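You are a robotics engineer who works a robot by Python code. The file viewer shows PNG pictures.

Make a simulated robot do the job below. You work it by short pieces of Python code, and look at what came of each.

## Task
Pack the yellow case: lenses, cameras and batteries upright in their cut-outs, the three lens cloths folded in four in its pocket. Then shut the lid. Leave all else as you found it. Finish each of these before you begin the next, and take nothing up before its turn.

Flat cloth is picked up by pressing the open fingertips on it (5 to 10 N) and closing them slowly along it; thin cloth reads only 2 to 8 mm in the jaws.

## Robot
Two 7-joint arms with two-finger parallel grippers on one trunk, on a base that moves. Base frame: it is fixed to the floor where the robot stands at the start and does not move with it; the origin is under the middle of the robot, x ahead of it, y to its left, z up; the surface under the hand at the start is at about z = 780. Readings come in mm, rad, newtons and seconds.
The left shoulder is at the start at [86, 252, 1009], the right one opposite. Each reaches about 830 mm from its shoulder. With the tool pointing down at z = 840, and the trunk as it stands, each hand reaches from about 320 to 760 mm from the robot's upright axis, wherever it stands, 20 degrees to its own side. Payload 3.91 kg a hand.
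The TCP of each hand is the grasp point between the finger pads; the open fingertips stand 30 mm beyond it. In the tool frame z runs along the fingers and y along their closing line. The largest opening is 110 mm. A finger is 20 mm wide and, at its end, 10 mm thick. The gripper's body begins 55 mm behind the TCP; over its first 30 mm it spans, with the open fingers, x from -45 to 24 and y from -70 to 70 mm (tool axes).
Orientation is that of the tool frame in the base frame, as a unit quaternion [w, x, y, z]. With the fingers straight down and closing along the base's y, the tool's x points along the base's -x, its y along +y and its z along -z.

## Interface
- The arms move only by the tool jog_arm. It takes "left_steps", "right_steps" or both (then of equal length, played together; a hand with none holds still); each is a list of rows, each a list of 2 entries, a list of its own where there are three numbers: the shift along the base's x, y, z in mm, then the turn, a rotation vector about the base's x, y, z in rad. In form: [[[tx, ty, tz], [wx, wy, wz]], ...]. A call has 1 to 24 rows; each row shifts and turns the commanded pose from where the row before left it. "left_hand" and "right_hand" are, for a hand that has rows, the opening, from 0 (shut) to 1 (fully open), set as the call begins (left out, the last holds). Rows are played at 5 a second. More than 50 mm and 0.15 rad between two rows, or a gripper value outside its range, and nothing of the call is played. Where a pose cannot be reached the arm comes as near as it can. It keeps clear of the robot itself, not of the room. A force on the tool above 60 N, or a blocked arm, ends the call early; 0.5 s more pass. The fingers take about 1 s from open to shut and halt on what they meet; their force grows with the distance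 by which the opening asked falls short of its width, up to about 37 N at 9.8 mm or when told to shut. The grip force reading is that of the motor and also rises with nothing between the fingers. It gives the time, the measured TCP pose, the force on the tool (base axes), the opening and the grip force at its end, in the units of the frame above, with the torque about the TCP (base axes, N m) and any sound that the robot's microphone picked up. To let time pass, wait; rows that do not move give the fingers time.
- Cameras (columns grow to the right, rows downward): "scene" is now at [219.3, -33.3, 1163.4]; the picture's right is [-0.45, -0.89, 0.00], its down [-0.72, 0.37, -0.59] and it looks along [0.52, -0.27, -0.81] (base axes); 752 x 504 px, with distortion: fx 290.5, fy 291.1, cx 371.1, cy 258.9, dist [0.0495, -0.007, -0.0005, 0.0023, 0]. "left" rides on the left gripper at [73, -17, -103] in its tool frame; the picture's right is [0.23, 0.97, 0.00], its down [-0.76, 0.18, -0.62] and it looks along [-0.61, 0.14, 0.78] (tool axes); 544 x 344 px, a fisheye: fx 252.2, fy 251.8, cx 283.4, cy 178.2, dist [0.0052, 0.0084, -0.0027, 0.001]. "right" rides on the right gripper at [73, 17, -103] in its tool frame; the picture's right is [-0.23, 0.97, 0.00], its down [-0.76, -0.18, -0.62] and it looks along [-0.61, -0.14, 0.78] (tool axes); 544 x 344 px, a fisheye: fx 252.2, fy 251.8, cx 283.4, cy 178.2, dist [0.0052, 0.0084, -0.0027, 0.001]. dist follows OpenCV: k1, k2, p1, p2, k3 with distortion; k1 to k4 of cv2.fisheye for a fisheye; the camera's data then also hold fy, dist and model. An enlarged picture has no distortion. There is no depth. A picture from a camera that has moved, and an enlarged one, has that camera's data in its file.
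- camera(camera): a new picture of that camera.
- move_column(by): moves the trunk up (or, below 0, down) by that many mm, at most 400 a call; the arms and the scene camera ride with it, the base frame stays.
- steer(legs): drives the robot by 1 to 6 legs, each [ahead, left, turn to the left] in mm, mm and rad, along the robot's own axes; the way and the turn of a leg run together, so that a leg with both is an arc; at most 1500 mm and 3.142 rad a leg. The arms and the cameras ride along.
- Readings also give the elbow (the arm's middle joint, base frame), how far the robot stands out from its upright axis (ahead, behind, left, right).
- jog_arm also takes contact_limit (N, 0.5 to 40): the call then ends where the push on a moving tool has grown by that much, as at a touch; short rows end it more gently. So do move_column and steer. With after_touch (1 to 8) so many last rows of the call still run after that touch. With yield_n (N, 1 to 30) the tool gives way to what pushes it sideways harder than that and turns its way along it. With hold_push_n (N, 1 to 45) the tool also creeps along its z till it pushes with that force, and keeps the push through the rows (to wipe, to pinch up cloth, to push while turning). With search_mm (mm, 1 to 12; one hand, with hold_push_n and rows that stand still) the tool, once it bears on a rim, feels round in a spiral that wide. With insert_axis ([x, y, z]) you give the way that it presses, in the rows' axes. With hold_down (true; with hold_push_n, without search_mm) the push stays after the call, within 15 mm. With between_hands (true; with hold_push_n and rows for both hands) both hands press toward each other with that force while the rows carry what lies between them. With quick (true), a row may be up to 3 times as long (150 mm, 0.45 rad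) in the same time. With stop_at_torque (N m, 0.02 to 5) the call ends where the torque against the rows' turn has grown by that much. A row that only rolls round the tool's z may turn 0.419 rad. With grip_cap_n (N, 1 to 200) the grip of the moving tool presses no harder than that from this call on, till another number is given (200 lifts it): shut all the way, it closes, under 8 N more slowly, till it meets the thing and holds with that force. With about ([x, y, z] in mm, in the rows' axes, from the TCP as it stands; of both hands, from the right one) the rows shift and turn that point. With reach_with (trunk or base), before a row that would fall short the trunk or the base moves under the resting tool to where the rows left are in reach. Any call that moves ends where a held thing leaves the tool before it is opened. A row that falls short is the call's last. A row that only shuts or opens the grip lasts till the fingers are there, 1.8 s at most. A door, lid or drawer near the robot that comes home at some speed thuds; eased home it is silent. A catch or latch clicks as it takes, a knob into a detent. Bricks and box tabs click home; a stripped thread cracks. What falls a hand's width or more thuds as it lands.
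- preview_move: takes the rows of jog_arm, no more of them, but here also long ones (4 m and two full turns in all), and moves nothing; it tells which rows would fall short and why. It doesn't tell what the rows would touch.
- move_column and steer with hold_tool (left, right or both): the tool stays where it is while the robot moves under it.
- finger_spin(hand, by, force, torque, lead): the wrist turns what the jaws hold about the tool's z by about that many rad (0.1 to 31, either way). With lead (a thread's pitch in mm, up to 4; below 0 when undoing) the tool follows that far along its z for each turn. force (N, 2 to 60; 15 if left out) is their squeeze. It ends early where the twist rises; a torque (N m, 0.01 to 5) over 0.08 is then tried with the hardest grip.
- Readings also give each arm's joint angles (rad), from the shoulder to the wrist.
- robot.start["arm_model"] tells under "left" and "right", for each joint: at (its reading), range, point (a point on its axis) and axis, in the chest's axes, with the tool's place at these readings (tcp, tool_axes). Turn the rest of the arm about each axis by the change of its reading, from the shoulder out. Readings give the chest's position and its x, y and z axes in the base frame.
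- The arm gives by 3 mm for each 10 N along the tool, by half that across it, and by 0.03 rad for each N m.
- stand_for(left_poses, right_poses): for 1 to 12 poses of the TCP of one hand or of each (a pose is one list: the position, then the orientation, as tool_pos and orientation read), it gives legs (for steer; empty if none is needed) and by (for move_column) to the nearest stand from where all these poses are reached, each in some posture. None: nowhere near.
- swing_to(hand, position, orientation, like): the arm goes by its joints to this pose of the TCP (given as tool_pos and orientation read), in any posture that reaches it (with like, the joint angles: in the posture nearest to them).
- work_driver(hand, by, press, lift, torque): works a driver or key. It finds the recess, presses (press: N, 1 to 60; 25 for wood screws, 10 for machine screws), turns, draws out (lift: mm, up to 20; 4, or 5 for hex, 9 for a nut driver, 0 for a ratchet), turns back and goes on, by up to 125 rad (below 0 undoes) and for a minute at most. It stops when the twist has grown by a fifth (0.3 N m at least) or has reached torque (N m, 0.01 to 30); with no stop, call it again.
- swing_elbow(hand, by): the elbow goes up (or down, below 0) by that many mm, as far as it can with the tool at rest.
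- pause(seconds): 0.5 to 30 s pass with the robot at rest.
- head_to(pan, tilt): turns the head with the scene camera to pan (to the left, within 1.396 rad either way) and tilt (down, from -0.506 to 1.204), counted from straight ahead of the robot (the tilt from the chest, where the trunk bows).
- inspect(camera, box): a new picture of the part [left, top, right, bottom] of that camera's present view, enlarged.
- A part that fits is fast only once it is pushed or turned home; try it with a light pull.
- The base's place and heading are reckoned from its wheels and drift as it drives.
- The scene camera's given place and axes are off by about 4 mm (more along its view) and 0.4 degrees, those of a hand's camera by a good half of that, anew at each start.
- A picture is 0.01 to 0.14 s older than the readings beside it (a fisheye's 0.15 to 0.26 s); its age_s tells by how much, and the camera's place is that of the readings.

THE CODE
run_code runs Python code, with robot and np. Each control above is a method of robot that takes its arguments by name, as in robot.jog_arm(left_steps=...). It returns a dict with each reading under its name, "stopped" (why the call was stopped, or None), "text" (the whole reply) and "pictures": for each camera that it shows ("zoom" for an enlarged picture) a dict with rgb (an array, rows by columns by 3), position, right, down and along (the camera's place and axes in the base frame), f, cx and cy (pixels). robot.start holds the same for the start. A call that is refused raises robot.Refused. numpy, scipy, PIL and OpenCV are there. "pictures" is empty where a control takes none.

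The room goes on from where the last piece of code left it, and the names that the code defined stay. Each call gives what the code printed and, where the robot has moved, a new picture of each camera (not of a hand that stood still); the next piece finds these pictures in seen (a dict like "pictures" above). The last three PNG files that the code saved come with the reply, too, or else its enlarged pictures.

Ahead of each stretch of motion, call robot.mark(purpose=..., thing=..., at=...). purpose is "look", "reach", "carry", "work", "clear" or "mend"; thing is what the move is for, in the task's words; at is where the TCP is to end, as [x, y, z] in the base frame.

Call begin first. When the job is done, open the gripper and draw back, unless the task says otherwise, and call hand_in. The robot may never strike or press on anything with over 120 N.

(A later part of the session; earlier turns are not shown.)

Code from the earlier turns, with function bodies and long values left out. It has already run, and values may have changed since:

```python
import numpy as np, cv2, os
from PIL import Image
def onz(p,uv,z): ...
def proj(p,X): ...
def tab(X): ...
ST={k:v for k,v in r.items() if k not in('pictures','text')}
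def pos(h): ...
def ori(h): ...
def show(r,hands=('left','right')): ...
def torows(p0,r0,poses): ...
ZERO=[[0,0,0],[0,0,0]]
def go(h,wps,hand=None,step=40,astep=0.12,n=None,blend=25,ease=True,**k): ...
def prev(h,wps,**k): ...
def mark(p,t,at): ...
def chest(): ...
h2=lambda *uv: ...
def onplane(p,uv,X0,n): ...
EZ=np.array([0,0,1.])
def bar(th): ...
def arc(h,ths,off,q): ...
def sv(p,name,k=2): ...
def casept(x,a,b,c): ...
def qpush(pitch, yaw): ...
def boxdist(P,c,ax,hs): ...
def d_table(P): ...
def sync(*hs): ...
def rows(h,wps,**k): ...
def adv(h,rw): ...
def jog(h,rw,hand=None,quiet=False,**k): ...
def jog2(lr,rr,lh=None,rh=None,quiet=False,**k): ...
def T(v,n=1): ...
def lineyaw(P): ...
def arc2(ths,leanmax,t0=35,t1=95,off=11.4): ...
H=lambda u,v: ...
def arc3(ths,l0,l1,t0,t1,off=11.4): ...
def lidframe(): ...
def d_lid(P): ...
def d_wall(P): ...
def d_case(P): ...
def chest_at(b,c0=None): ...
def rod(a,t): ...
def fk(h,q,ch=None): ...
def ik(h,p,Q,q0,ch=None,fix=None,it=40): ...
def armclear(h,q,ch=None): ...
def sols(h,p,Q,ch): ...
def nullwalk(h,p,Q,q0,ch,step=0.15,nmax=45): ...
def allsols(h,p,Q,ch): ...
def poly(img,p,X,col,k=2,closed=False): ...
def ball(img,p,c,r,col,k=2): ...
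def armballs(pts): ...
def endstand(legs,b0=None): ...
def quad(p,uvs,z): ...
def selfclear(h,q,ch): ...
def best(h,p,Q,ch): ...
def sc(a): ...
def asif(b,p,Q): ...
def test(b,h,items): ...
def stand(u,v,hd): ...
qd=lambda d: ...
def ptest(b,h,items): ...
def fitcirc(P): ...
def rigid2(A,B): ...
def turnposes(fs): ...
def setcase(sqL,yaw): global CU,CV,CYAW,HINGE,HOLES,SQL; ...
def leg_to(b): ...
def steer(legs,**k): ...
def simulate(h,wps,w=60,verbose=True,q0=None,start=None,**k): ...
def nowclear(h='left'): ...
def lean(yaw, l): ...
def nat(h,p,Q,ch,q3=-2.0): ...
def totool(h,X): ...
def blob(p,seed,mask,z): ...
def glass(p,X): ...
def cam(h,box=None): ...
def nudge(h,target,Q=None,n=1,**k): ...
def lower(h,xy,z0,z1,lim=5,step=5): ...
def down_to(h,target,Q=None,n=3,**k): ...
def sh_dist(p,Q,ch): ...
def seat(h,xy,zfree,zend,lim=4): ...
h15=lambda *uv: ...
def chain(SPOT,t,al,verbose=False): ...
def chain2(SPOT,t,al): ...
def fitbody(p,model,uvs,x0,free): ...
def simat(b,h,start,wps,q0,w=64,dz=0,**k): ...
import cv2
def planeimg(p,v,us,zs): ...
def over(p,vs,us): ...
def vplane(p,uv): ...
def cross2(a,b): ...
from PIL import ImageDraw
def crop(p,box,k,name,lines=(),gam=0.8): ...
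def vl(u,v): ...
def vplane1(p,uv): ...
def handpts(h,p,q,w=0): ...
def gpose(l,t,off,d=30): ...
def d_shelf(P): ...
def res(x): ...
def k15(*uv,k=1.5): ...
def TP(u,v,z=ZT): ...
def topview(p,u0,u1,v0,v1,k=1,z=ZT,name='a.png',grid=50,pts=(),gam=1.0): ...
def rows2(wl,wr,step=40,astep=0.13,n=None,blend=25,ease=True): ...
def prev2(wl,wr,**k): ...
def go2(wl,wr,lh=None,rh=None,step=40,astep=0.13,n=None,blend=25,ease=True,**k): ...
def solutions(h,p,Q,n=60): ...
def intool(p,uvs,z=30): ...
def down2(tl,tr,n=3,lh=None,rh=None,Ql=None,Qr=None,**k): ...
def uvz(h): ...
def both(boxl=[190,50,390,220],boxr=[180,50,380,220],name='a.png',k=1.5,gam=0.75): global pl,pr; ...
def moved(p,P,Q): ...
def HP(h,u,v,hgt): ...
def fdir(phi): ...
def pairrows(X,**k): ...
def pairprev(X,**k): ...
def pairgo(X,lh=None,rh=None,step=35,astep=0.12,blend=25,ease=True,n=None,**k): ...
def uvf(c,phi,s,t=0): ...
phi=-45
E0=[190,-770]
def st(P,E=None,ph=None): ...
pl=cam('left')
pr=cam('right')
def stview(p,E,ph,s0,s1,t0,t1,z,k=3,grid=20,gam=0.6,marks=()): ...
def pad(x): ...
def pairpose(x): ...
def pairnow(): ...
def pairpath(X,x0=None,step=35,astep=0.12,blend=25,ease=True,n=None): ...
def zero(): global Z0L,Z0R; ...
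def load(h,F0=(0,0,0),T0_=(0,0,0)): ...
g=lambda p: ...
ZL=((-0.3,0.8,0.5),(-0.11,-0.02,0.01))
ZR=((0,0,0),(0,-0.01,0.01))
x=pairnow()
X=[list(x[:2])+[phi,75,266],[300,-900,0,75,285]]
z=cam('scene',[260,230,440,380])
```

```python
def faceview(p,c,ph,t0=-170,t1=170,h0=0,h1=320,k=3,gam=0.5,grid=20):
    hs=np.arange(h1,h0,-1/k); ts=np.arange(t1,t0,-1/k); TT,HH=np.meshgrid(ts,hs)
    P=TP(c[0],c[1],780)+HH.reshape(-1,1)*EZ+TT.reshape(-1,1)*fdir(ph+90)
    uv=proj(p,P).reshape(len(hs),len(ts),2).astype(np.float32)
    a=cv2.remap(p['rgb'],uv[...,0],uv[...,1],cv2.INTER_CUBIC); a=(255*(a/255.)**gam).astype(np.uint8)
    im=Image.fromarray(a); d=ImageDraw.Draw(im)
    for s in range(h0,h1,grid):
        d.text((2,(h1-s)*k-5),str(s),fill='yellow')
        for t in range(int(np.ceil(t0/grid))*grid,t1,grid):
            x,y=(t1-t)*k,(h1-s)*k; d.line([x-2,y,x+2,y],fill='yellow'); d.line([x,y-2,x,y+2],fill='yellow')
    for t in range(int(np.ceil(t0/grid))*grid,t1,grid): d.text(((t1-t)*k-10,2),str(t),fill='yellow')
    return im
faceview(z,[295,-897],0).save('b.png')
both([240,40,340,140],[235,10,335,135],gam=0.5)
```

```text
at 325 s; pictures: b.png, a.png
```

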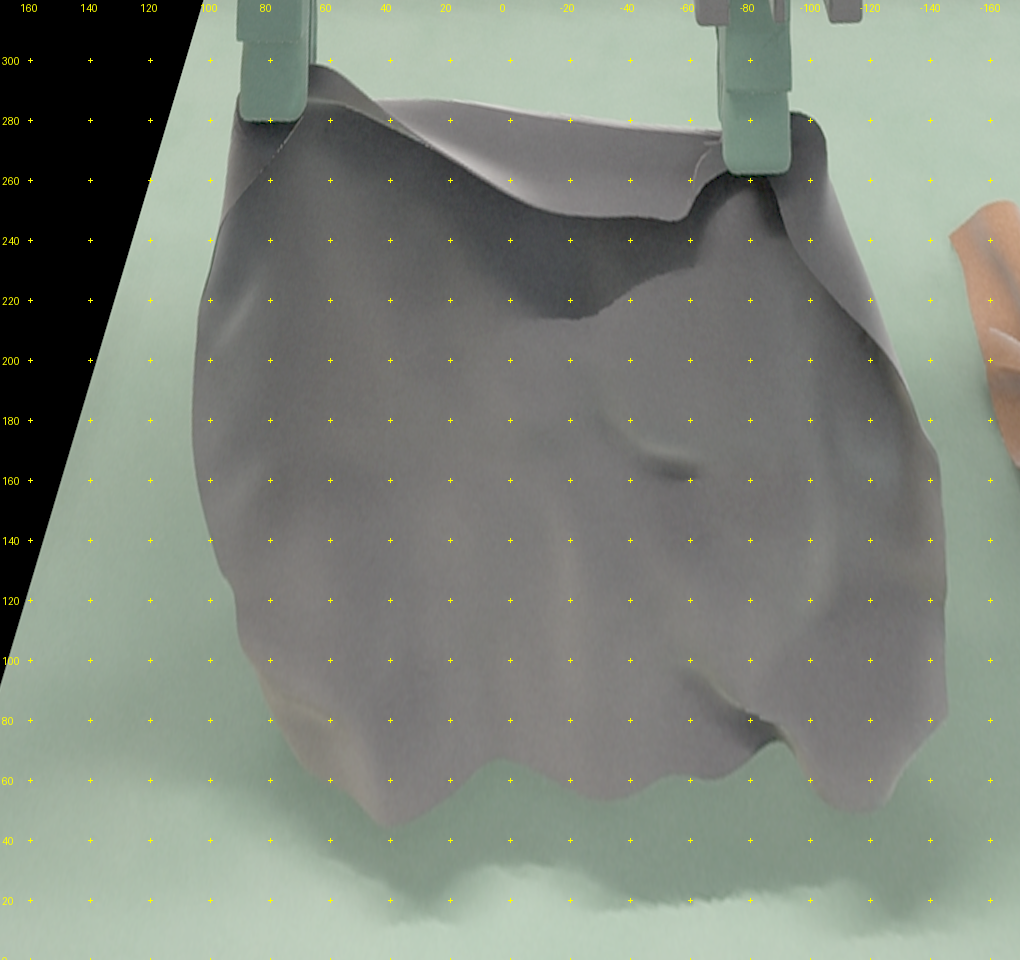

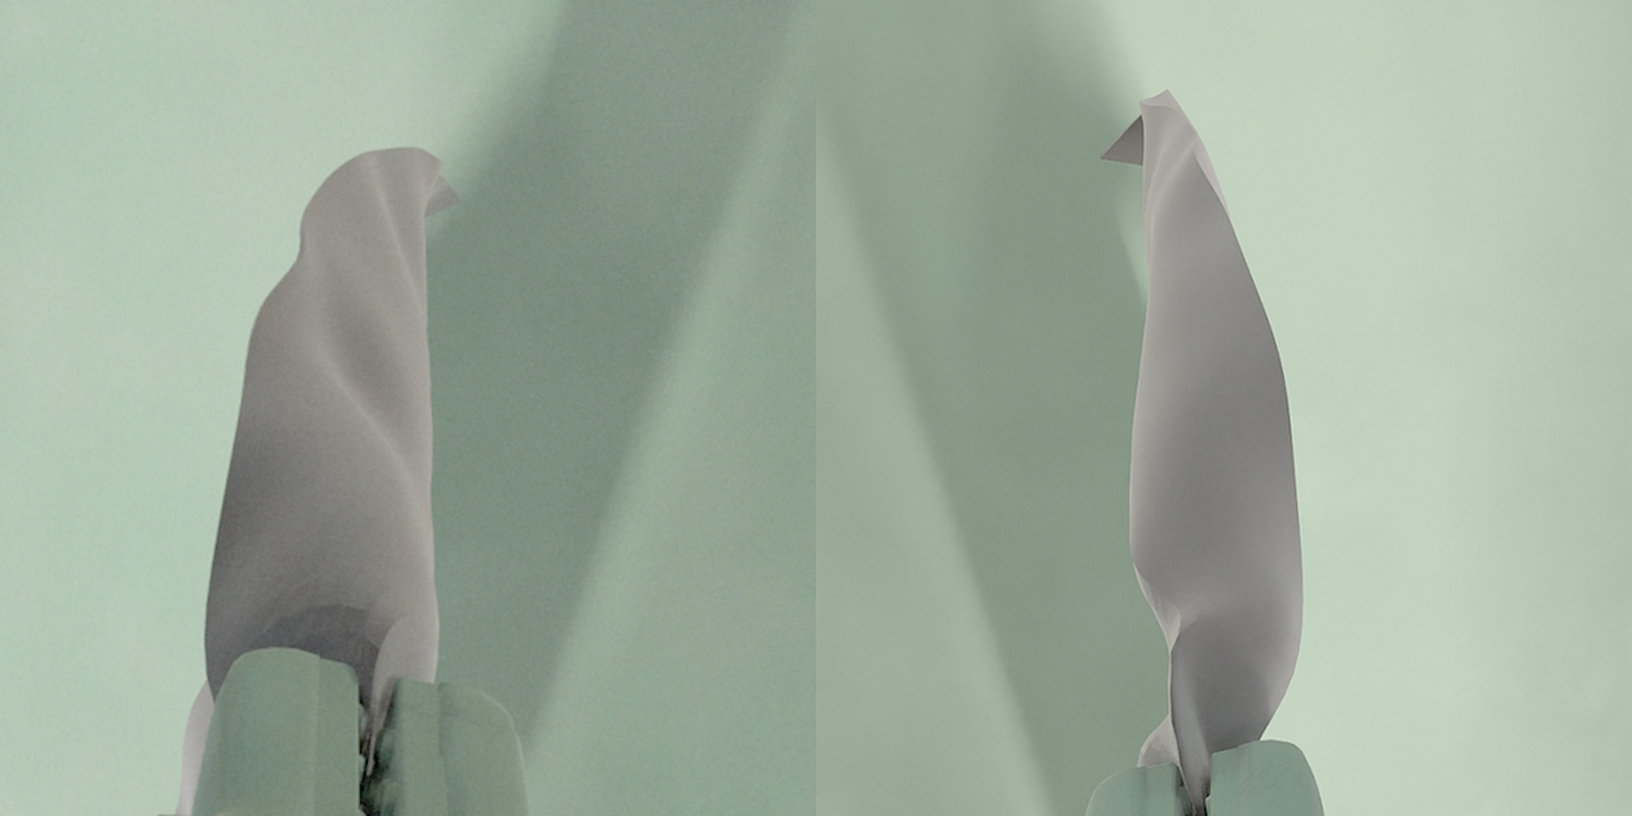

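```python
X=[[400,-850,0,77,250],[370,-840,0,77,205],[250,-840,0,77,90],[130,-840,0,77,25],[105,-840,0,77,12]]
pairprev(X)
mark('mend','grey lens cloth',pairpose(X[-1])[0][0])
r=pairgo(X,step=30,blend=20)
z=cam('scene',[210,290,430,490]); sv((255*(z['rgb']/255.)**0.55).astype(np.uint8),'b.png',k=2)
```

```text
16 rows: every row is in reach
t 329.1 stopped: None
left [ 251.5 -636.6  823.9] z [-0.002  0.014 -1.   ] yaw -99.6 F [-0.7, -1.4, 1.0] T [-0.16, -0.02, -0.02] w 1.8 g 22.9 q [1.566, 0.663, -1.929, 2.161, 1.047, -1.29, 0.068] elb [295.0, -352.0, 1118.1]
right [ 216.3 -790.6  814.1] z [-0.005 -0.019 -1.   ] yaw 79.9 F [0.6, 1.4, 0.9] T [0.1, 0.04, -0.01] w 2.2 g 23.1 q [1.417, 0.26, -1.784, 1.916, 1.042, -1.452, 0.162] elb [186.9, -1088.9, 1062.0]
  > left joints allow a turn about the tool's z of: [3.316, -3.665]
  > right joints allow a turn about the tool's z of: [3.491, -3.316]
pair [ 105.2 -839.6    0.7   79.4   10.8   -1.     0.2    1.3    9.    -0.2]
at 329 s; pictures: scene, right, left, b.png
```

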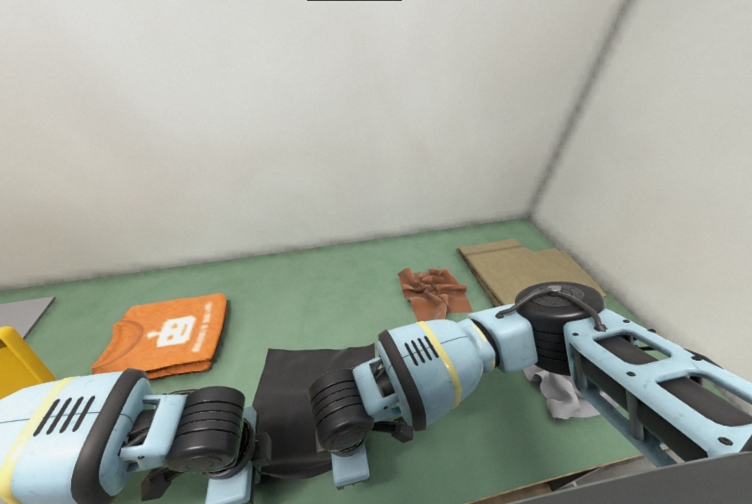

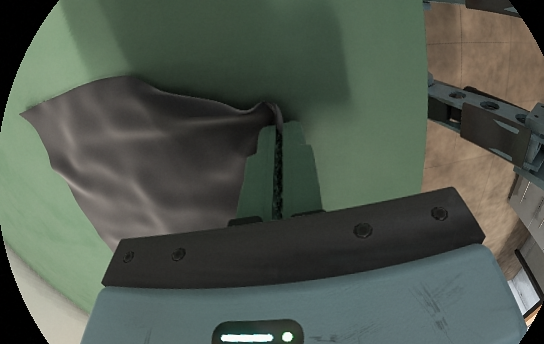

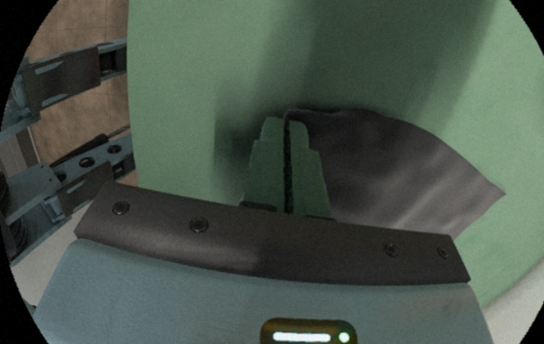

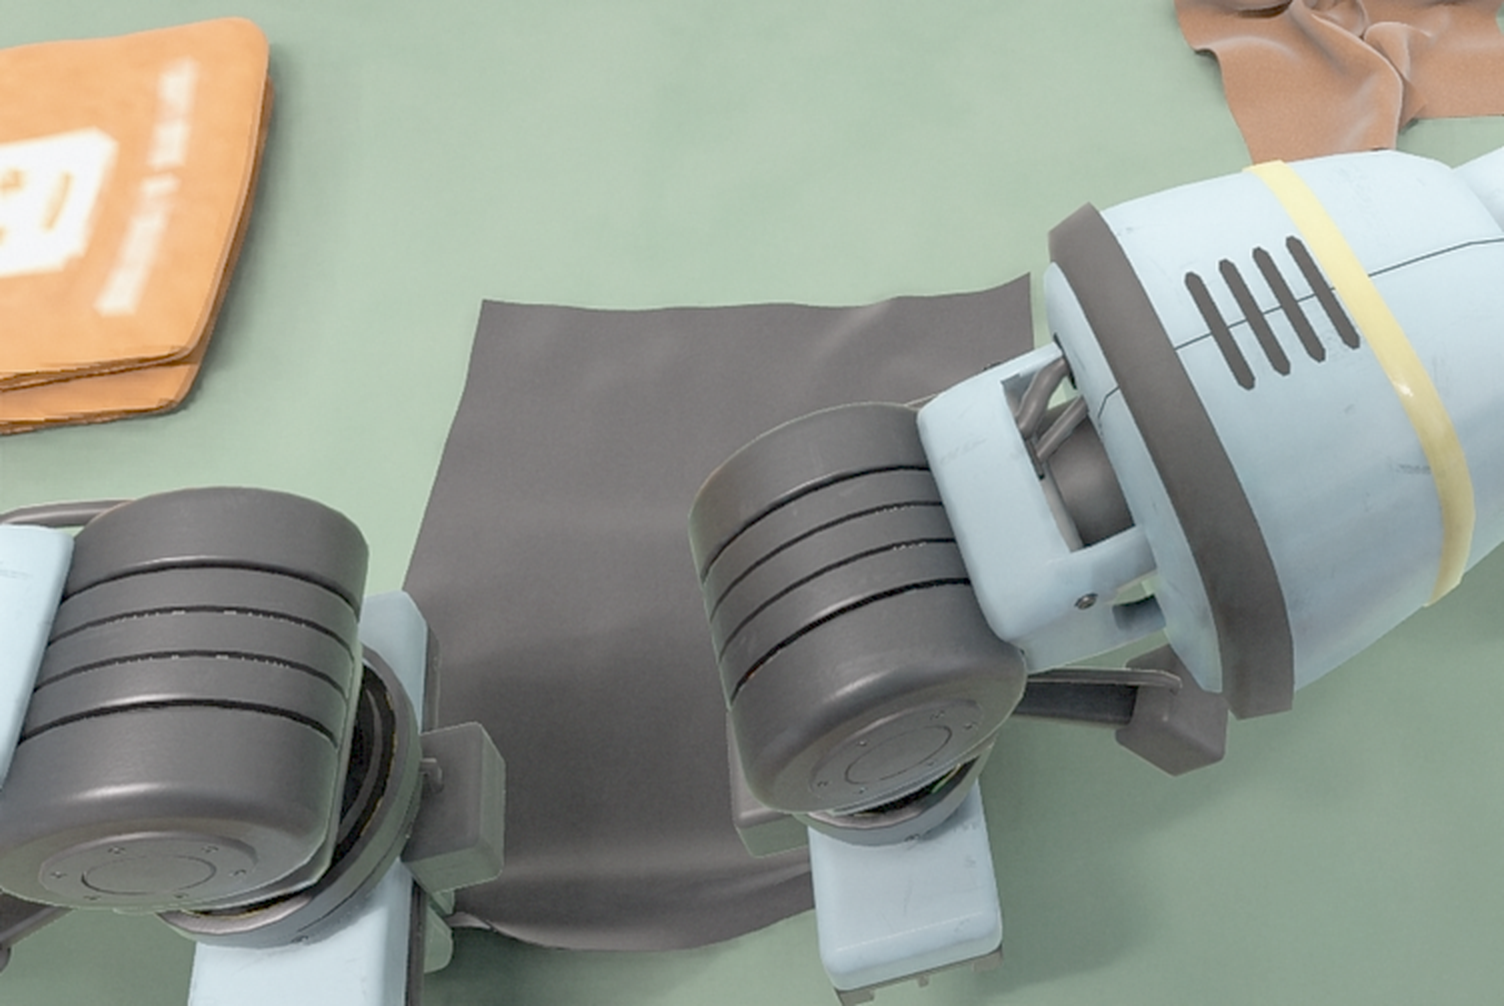

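```python
C=tab(onz(z,h2((483,299),(1031,272),(740,306)),781)[:,:2]); print(C.round(1))
SC=np.array([8.,-3.])  # hand-camera minus scene-camera estimate, seen so far
sync(); x=pairnow()
r=jog2([ZERO]*2,[ZERO]*2,lh=38/110,rh=38/110,quiet=True); print(ST['left_gripper_width'],ST['right_gripper_width'])
d=C[0]-C[1]; phi=np.degrees(np.arctan2(d[1],d[0]))-90; Ec=(C[0]+C[1])/2+SC; print(phi,Ec,np.linalg.norm(d))
X=[list(x[:2])+[0,80,45],uvf(Ec,phi,-100)+[phi,105,70],uvf(Ec,phi,-24)+[phi,113,50]]
mark('reach','grey lens cloth',pairpose(uvf(Ec,phi,-24)+[phi,113,0])[0][0])
r=pairgo(X,step=35,blend=15,quiet=True)
both([200,30,380,190],[190,30,370,190],gam=0.55)
z=cam('scene',[210,290,430,490]); sv((255*(z['rgb']/255.)**0.55).astype(np.uint8),'b.png',k=1.5)
```

```text
[[  346.7  -761.3]
 [  309.6 -1006.9]
 [  319.5  -874.9]]
37.8 38.2
-8.585193577196279 [ 336.173 -887.106] 248.30688628171208
pair [ 312.2 -883.3   -8.9  113.7   50.2   -0.2   -0.1    0.9   -1.     0.1]
at 337 s; pictures: scene, right, left, a.png, b.png
```

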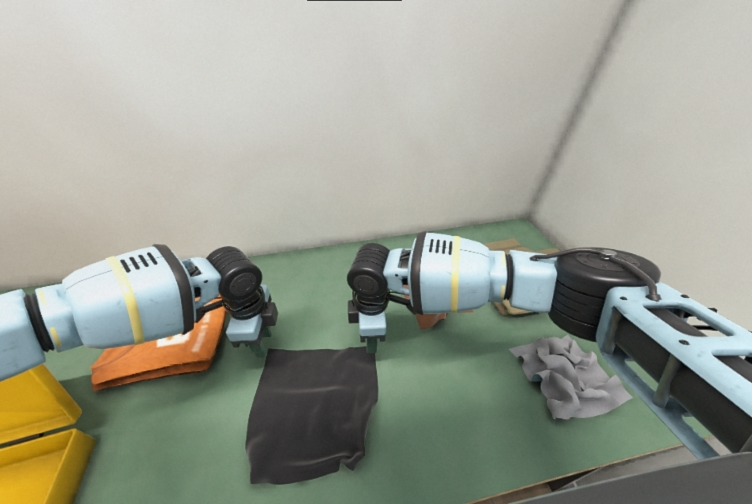

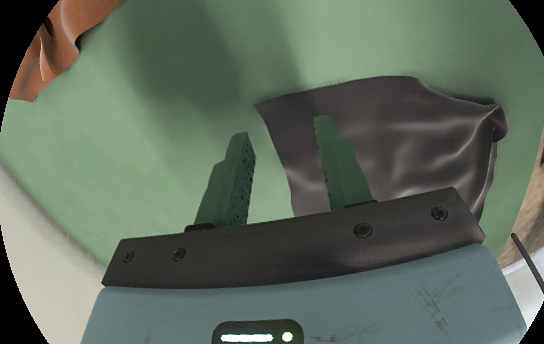

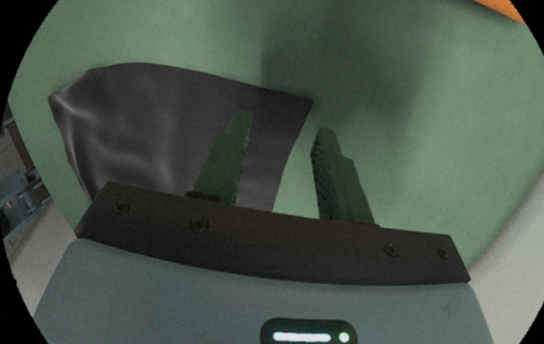

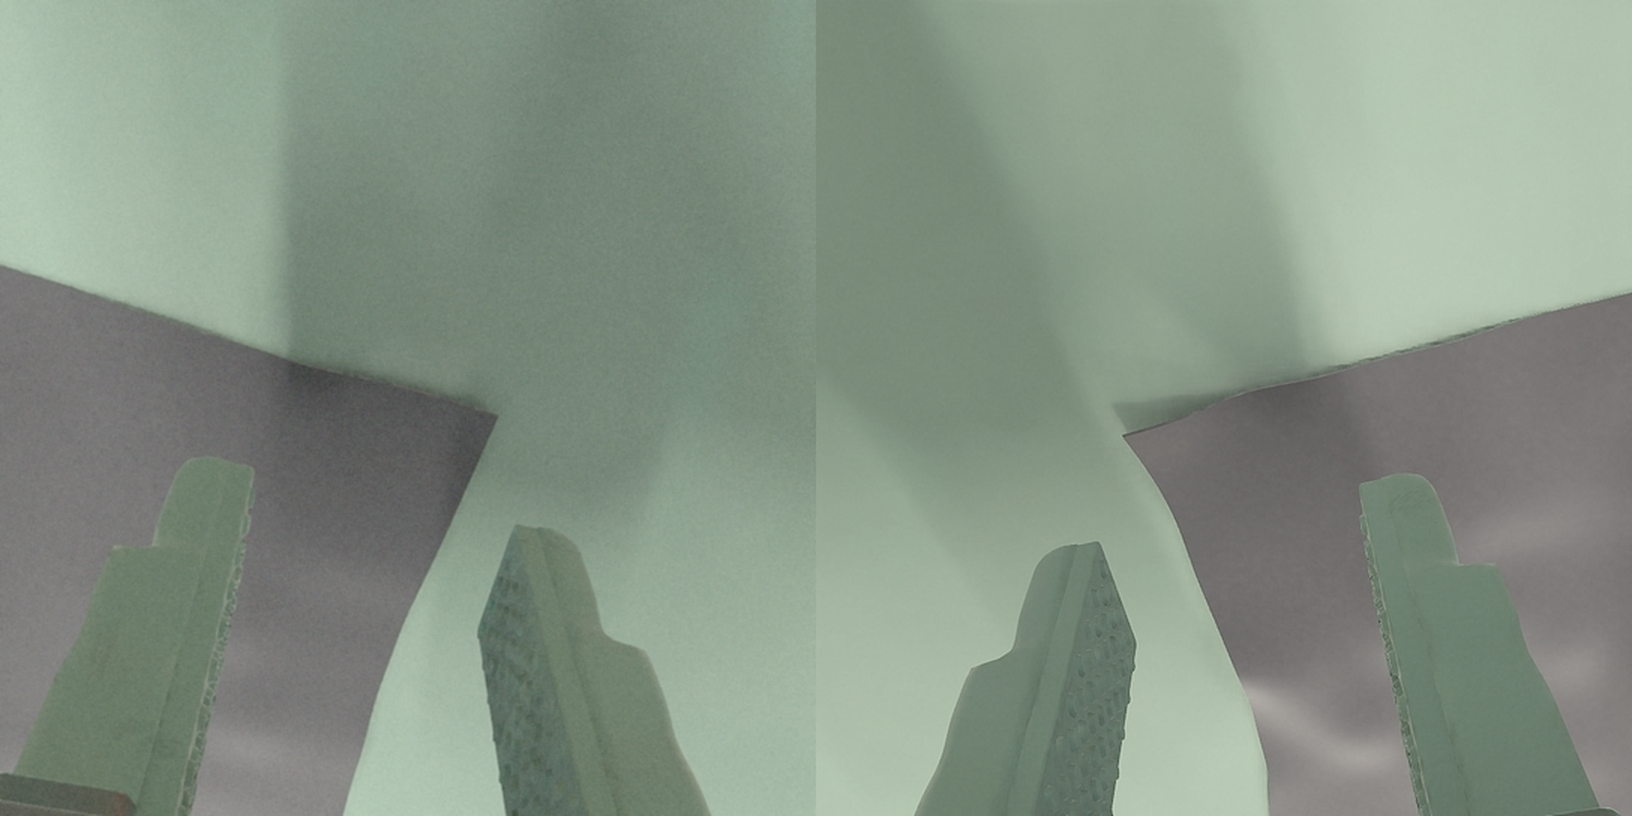

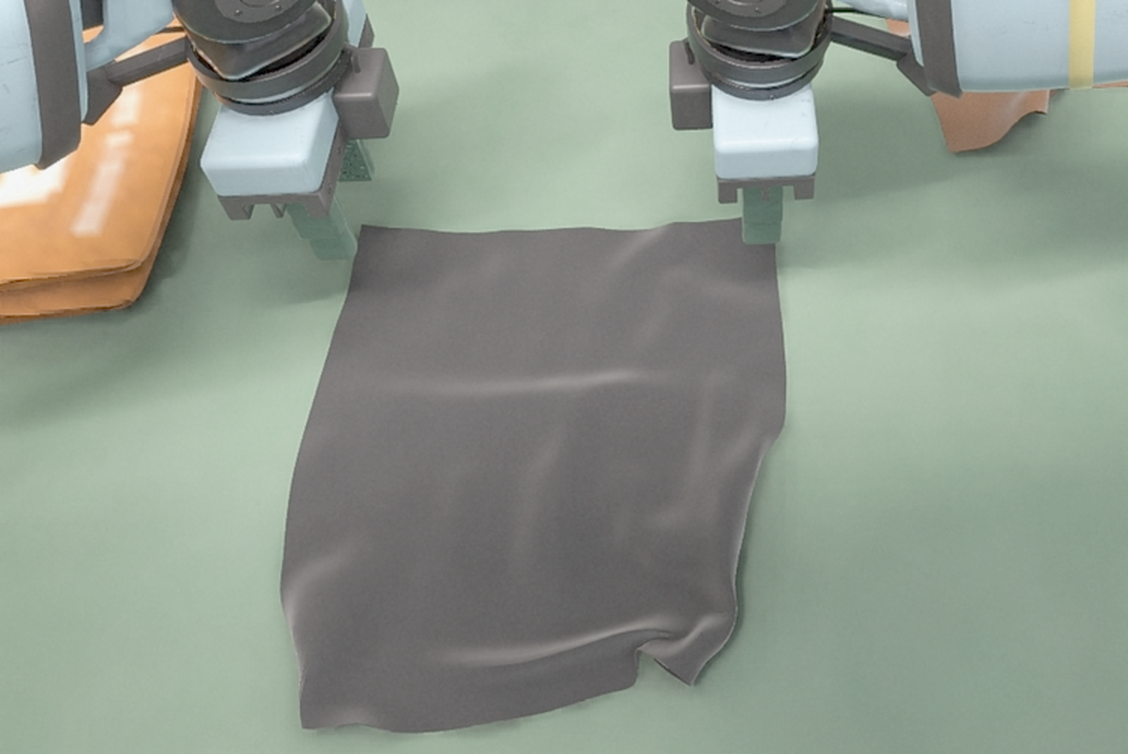

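```python
a=st(onz(pl,k15((497,415),(410,610),(290,360)),783),Ec,phi); b=st(np.r_[onz(pr,k15((1122-816,436)),779),onz(pr,k15((1185-816,540),(1310-816,378)),776)],Ec,phi); print(a,b)
def pair_from(l,r_,E,ph,h,lo=0,pit=0,ro=0):
    """l, r_: (s,t) of the two fingertip centres"""
    return uvf(E,ph,(l[0]+r_[0])/2,(l[1]+r_[1])/2)+[ph,(l[1]-r_[1])/2,h,lo,pit,0,l[0]-r_[0],ro]
l=(a[0,0]-1-25,a[0,1]-11); r_=(b[0,0]-0-25,b[0,1]+11); print(l,r_)
sync()
r=pairgo([pair_from(l,r_,Ec,phi,30),pair_from(l,r_,Ec,phi,7)],step=22,blend=5,quiet=True)
r=jog2([ZERO]*4,[ZERO]*4,hold_push_n=8,quiet=True); load('left',*ZL); load('right',*ZR); print(pairnow().round(1))
both([205,60,375,190],[195,60,365,190],gam=0.55)
```

```text
[[ -2.1 121.7]
 [ -7.9  75.3]
 [-42.9 123.2]] [[  -3.3 -122. ]
 [  -8.7  -96.5]
 [ -40.3 -123.7]]
(np.float64(-28.1), np.float64(110.7)) (np.float64(-28.3), np.float64(-111.0))
pair [ 308.3 -883.2   -8.8  110.6    7.3   -0.2   -0.1   -0.4   -0.8    0.2]
left push 4.1 centre of load in tool x,y 8.2 -4.1 uvz [ 324.4 -774.   810.7] w 37.8 g 0.1
right push 11.8 centre of load in tool x,y -1.2 14.9 uvz [ 292.2 -992.7  803.8] w 38.5 g 0.5
[ 308.3 -883.3   -8.5  110.5   -1.     0.     0.    -1.6   -0.3   -0. ]
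at 339 s; pictures: scene, right, left, a.png
```

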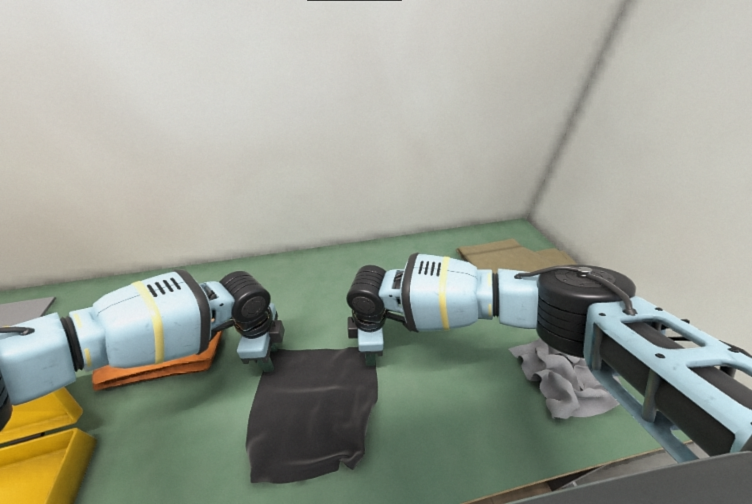

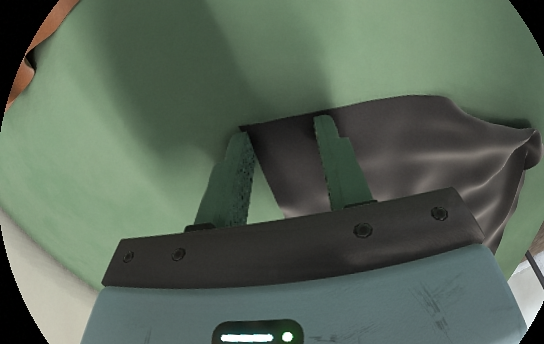

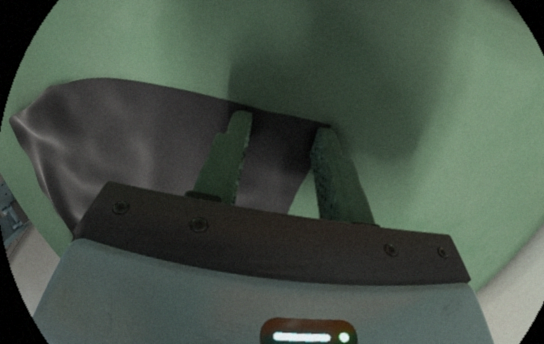

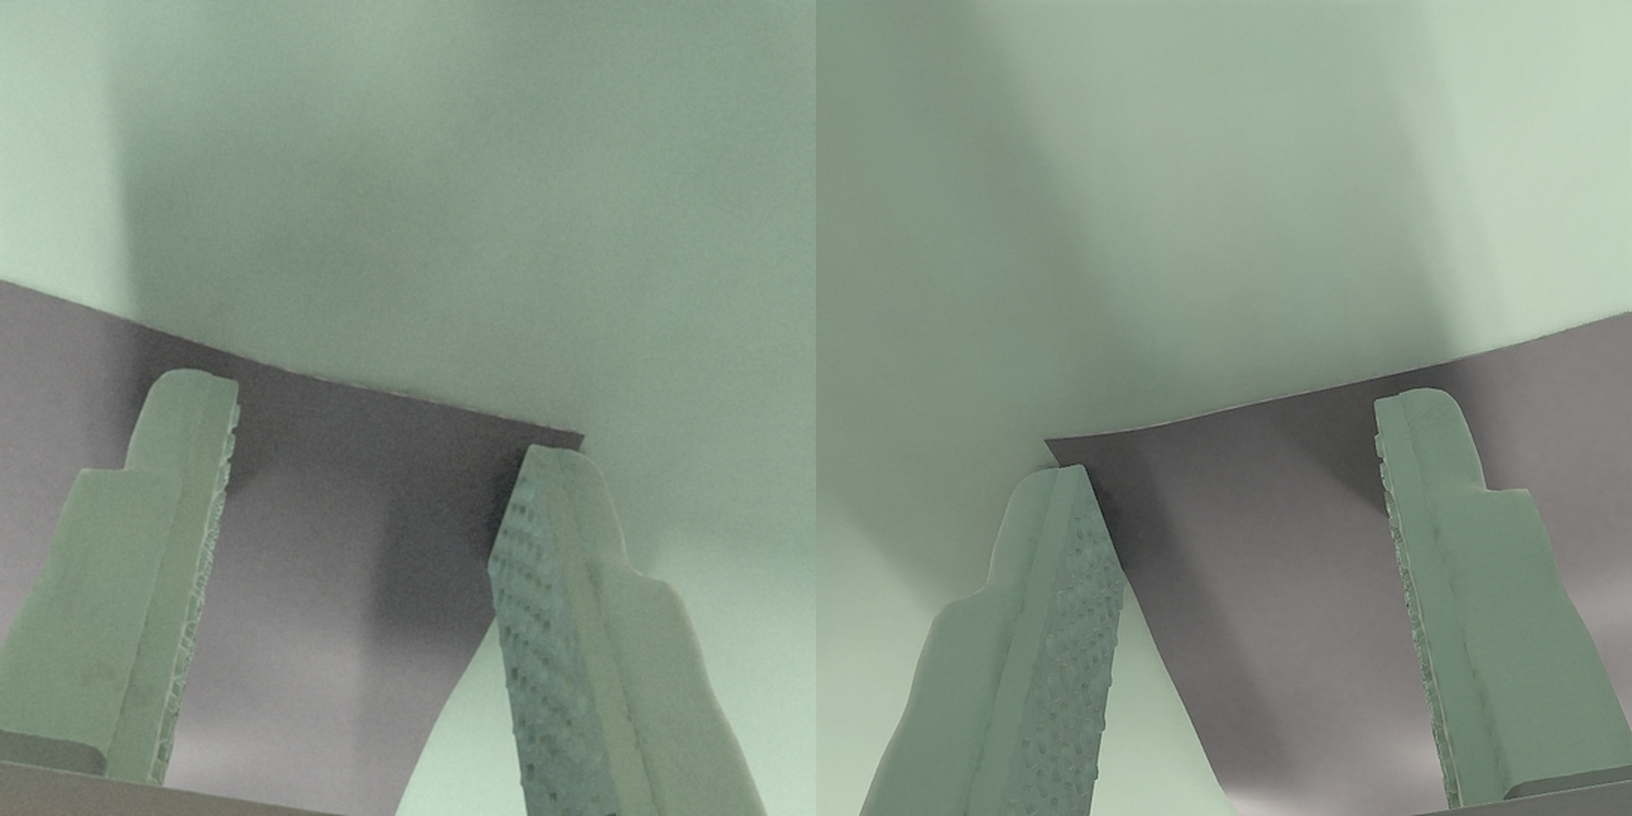

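```python
tiltR=[[0,0,0],list(map(float,fdir(phi+90)*0.007))]
r=jog2([ZERO]*2,[tiltR,ZERO],hold_push_n=8,quiet=True); load('left',*ZL); load('right',*ZR)
mark('work','grey lens cloth',pos('left'))
r=jog2([ZERO]*5,[ZERO]*5,lh=0,rh=0,hold_push_n=8,grip_cap_n=7.5,quiet=True); load('left',*ZL); load('right',*ZR); print(pairnow().round(1))
both([205,60,375,190],[195,60,365,190],gam=0.55)
```

```text
left push 8.7 centre of load in tool x,y 4.7 -9.3 uvz [ 324.6 -774.   810.6] w 37.8 g 0.4
right push 6.0 centre of load in tool x,y -3.0 18.2 uvz [ 292.2 -992.6  803.9] w 38.2 g 0.7
left push 8.1 centre of load in tool x,y 4.6 -3.3 uvz [ 324.5 -773.9  810.6] w 2.0 g 15.8
right push 9.2 centre of load in tool x,y -4.4 4.3 uvz [ 292.3 -991.4  803.9] w 2.2 g 8.9
[ 308.4 -882.7   -8.5  109.9   -1.     0.     0.1   -1.8   -0.    -0.1]
at 343 s; pictures: scene, right, left, a.png
```

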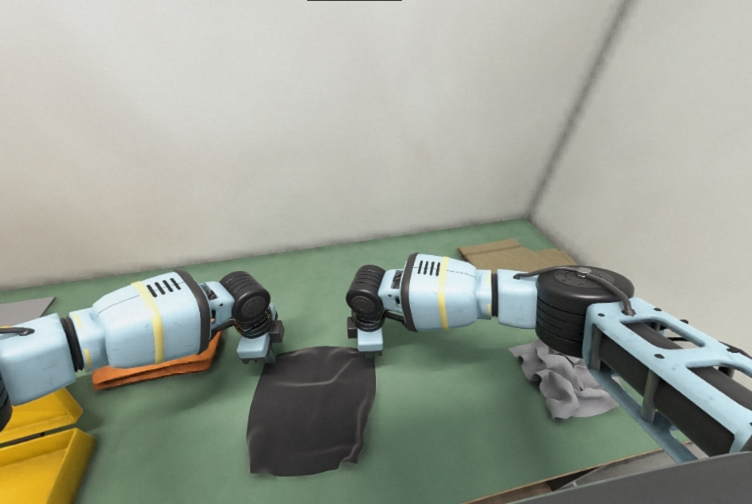

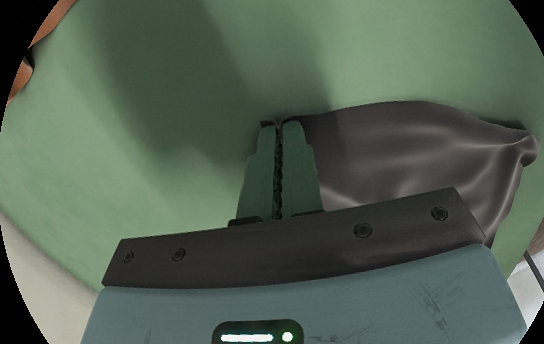

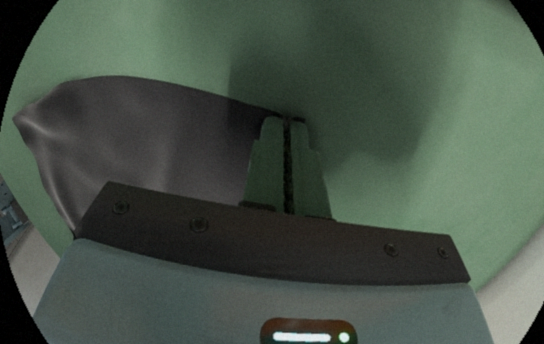

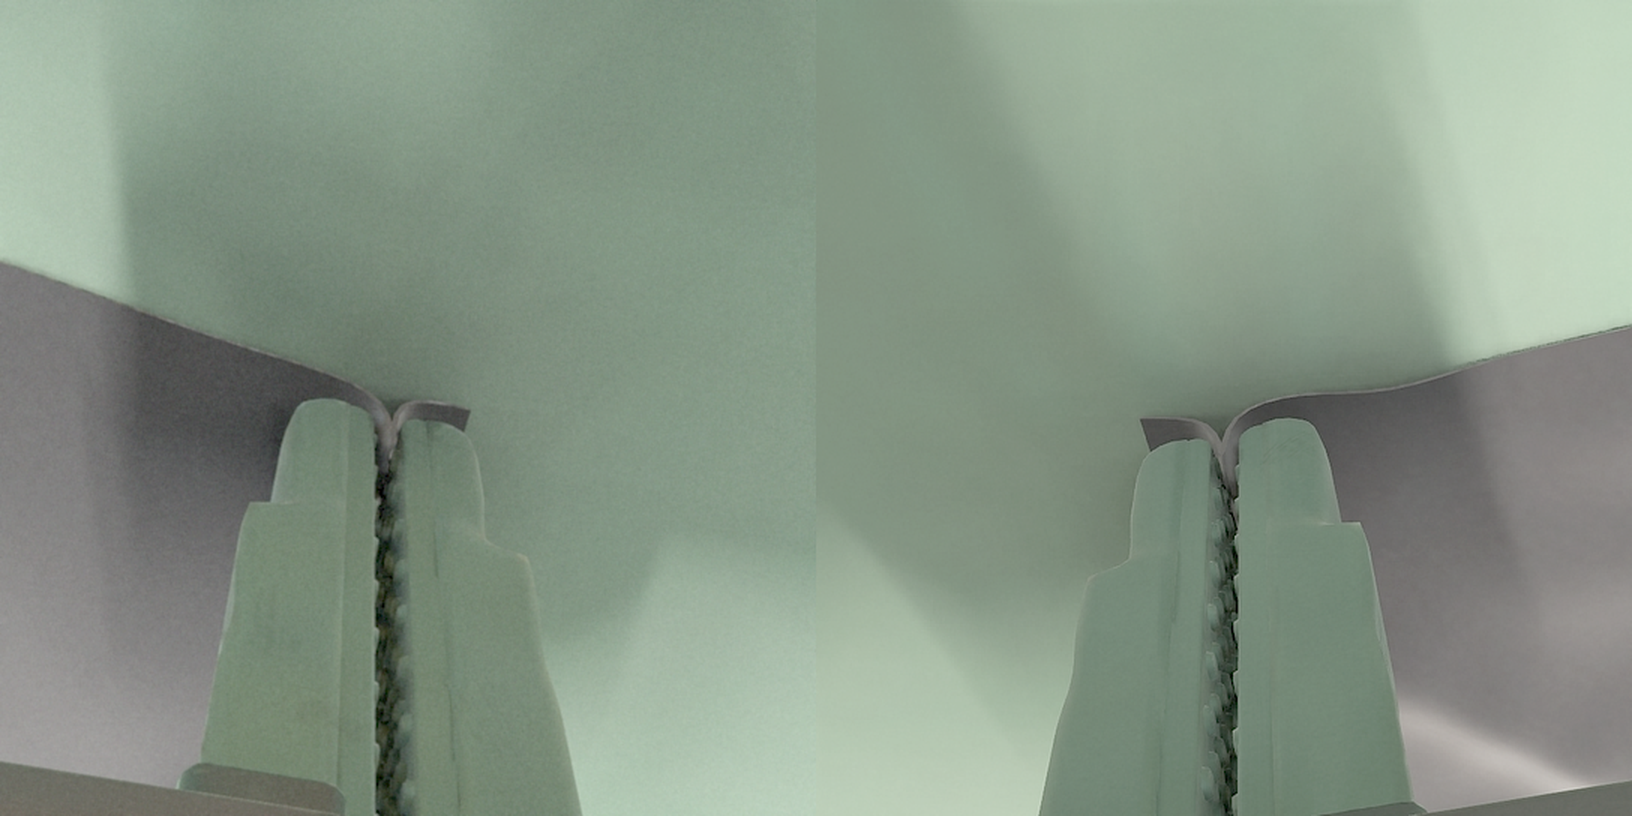

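```python
r=jog2([[[0,0,6.],[0,0,0]]],[[[0,0,6.],[0,0,0]]],lh=0,rh=0,grip_cap_n=25,quiet=True); sync()
phi=-45; E0=[291,-871]
X=[[290,-880,-12,109.5,110],[300,-880,-30,109.5,215],uvf(E0,phi,20)+[phi,109.5,235],uvf(E0,phi,0)+[phi,109.5,205],uvf(E0,phi,-45)+[phi,109.5,165],uvf(E0,phi,-170)+[phi,109.5,58]]
pairprev(X)
mark('work','grey lens cloth',pairpose(X[2])[0][0])
r=pairgo(X[:3],step=30,blend=25)
both([220,20,360,150],[210,20,350,150],gam=0.55)
```

```text
18 rows: every row is in reach
t 346.9 stopped: None
left [ 511.9 -731.7 1046.8] z [ 0.002  0.001 -1.   ] yaw -145.6 F [-0.6, 0.9, 0.2] T [-0.12, -0.06, 0.03] w 2.0 g 22.7 q [1.95, 0.291, -1.623, 1.173, 1.646, -1.567, -1.475] elb [336.1, -476.9, 1235.0]
right [ 332.1 -856.1 1038.8] z [-0.006  0.005 -1.   ] yaw 34.7 F [0.1, -0.2, -0.6] T [0.03, 0.01, 0.02] w 2.0 g 21.4 q [1.784, 0.391, -1.414, 1.82, 1.524, -1.705, 0.63] elb [205.0, -1135.0, 1187.9]
  > left joints allow a turn about the tool's z of: [1.396, -4.538]
  > right joints allow a turn about the tool's z of: [2.269, -3.491]
pair [ 304.7 -884.8  -45.3  109.4  234.6   -0.1    0.2   -0.5   -0.7   -0. ]
at 347 s; pictures: scene, right, left, a.png
```

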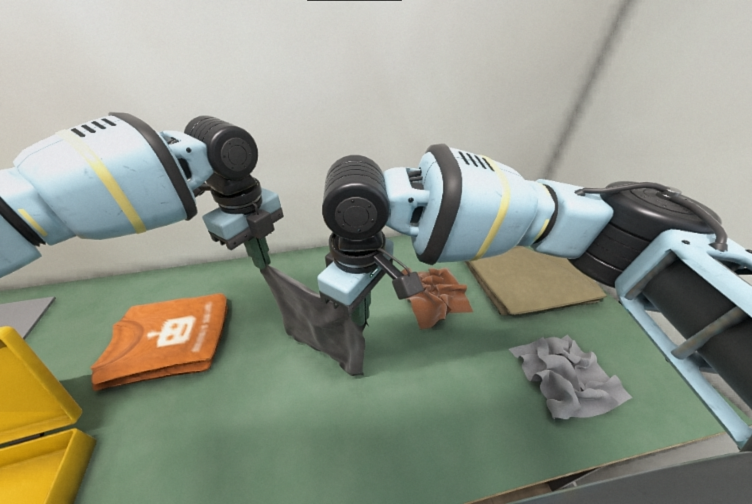

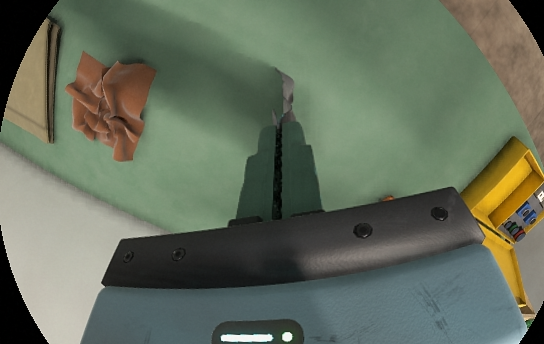

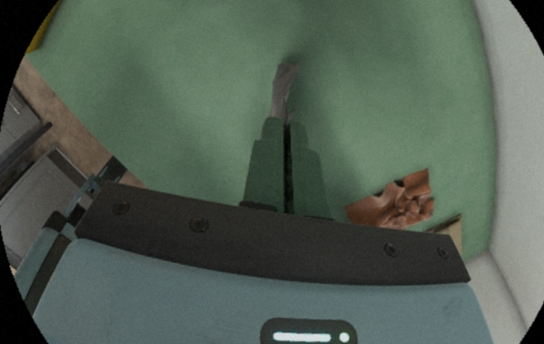

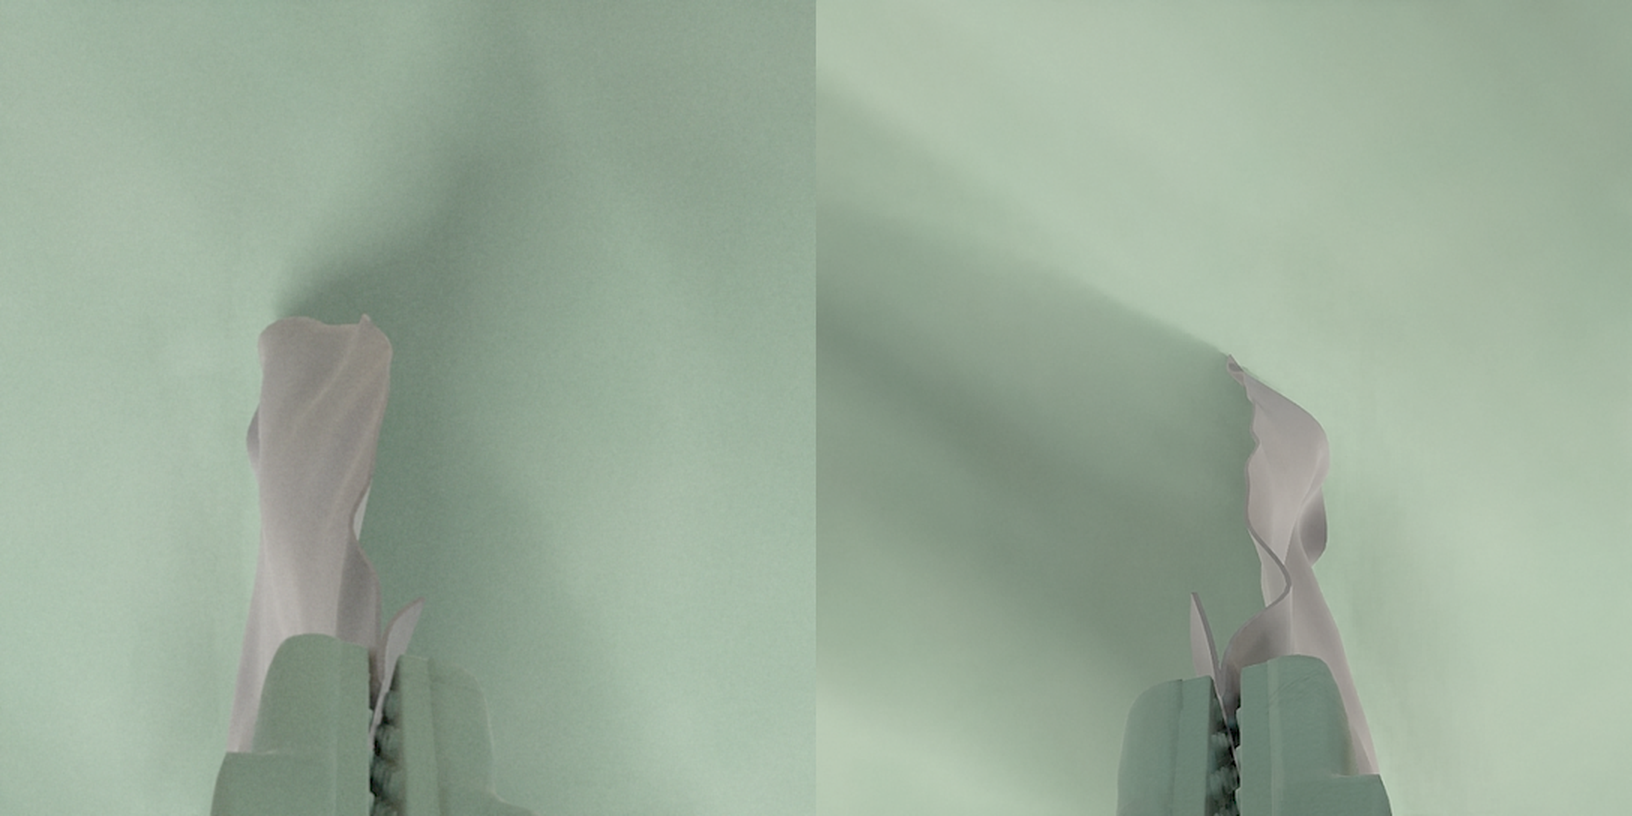

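```python
mark('work','grey lens cloth',pairpose(X[-1])[0][0])
r=pairgo(X[3:],step=24,blend=20,quiet=True)
both([200,20,500,230],[70,20,370,230],gam=0.55)
z=cam('scene',[220,290,420,470]); sv((255*(z['rgb']/255.)**0.55).astype(np.uint8),'b.png',k=1.5)
```

```text
pair [ 171.3 -750.2  -45.   109.9   57.3    0.     0.1   -1.1    0.1   -0. ]
at 351 s; pictures: scene, right, left, a.png, b.png
```

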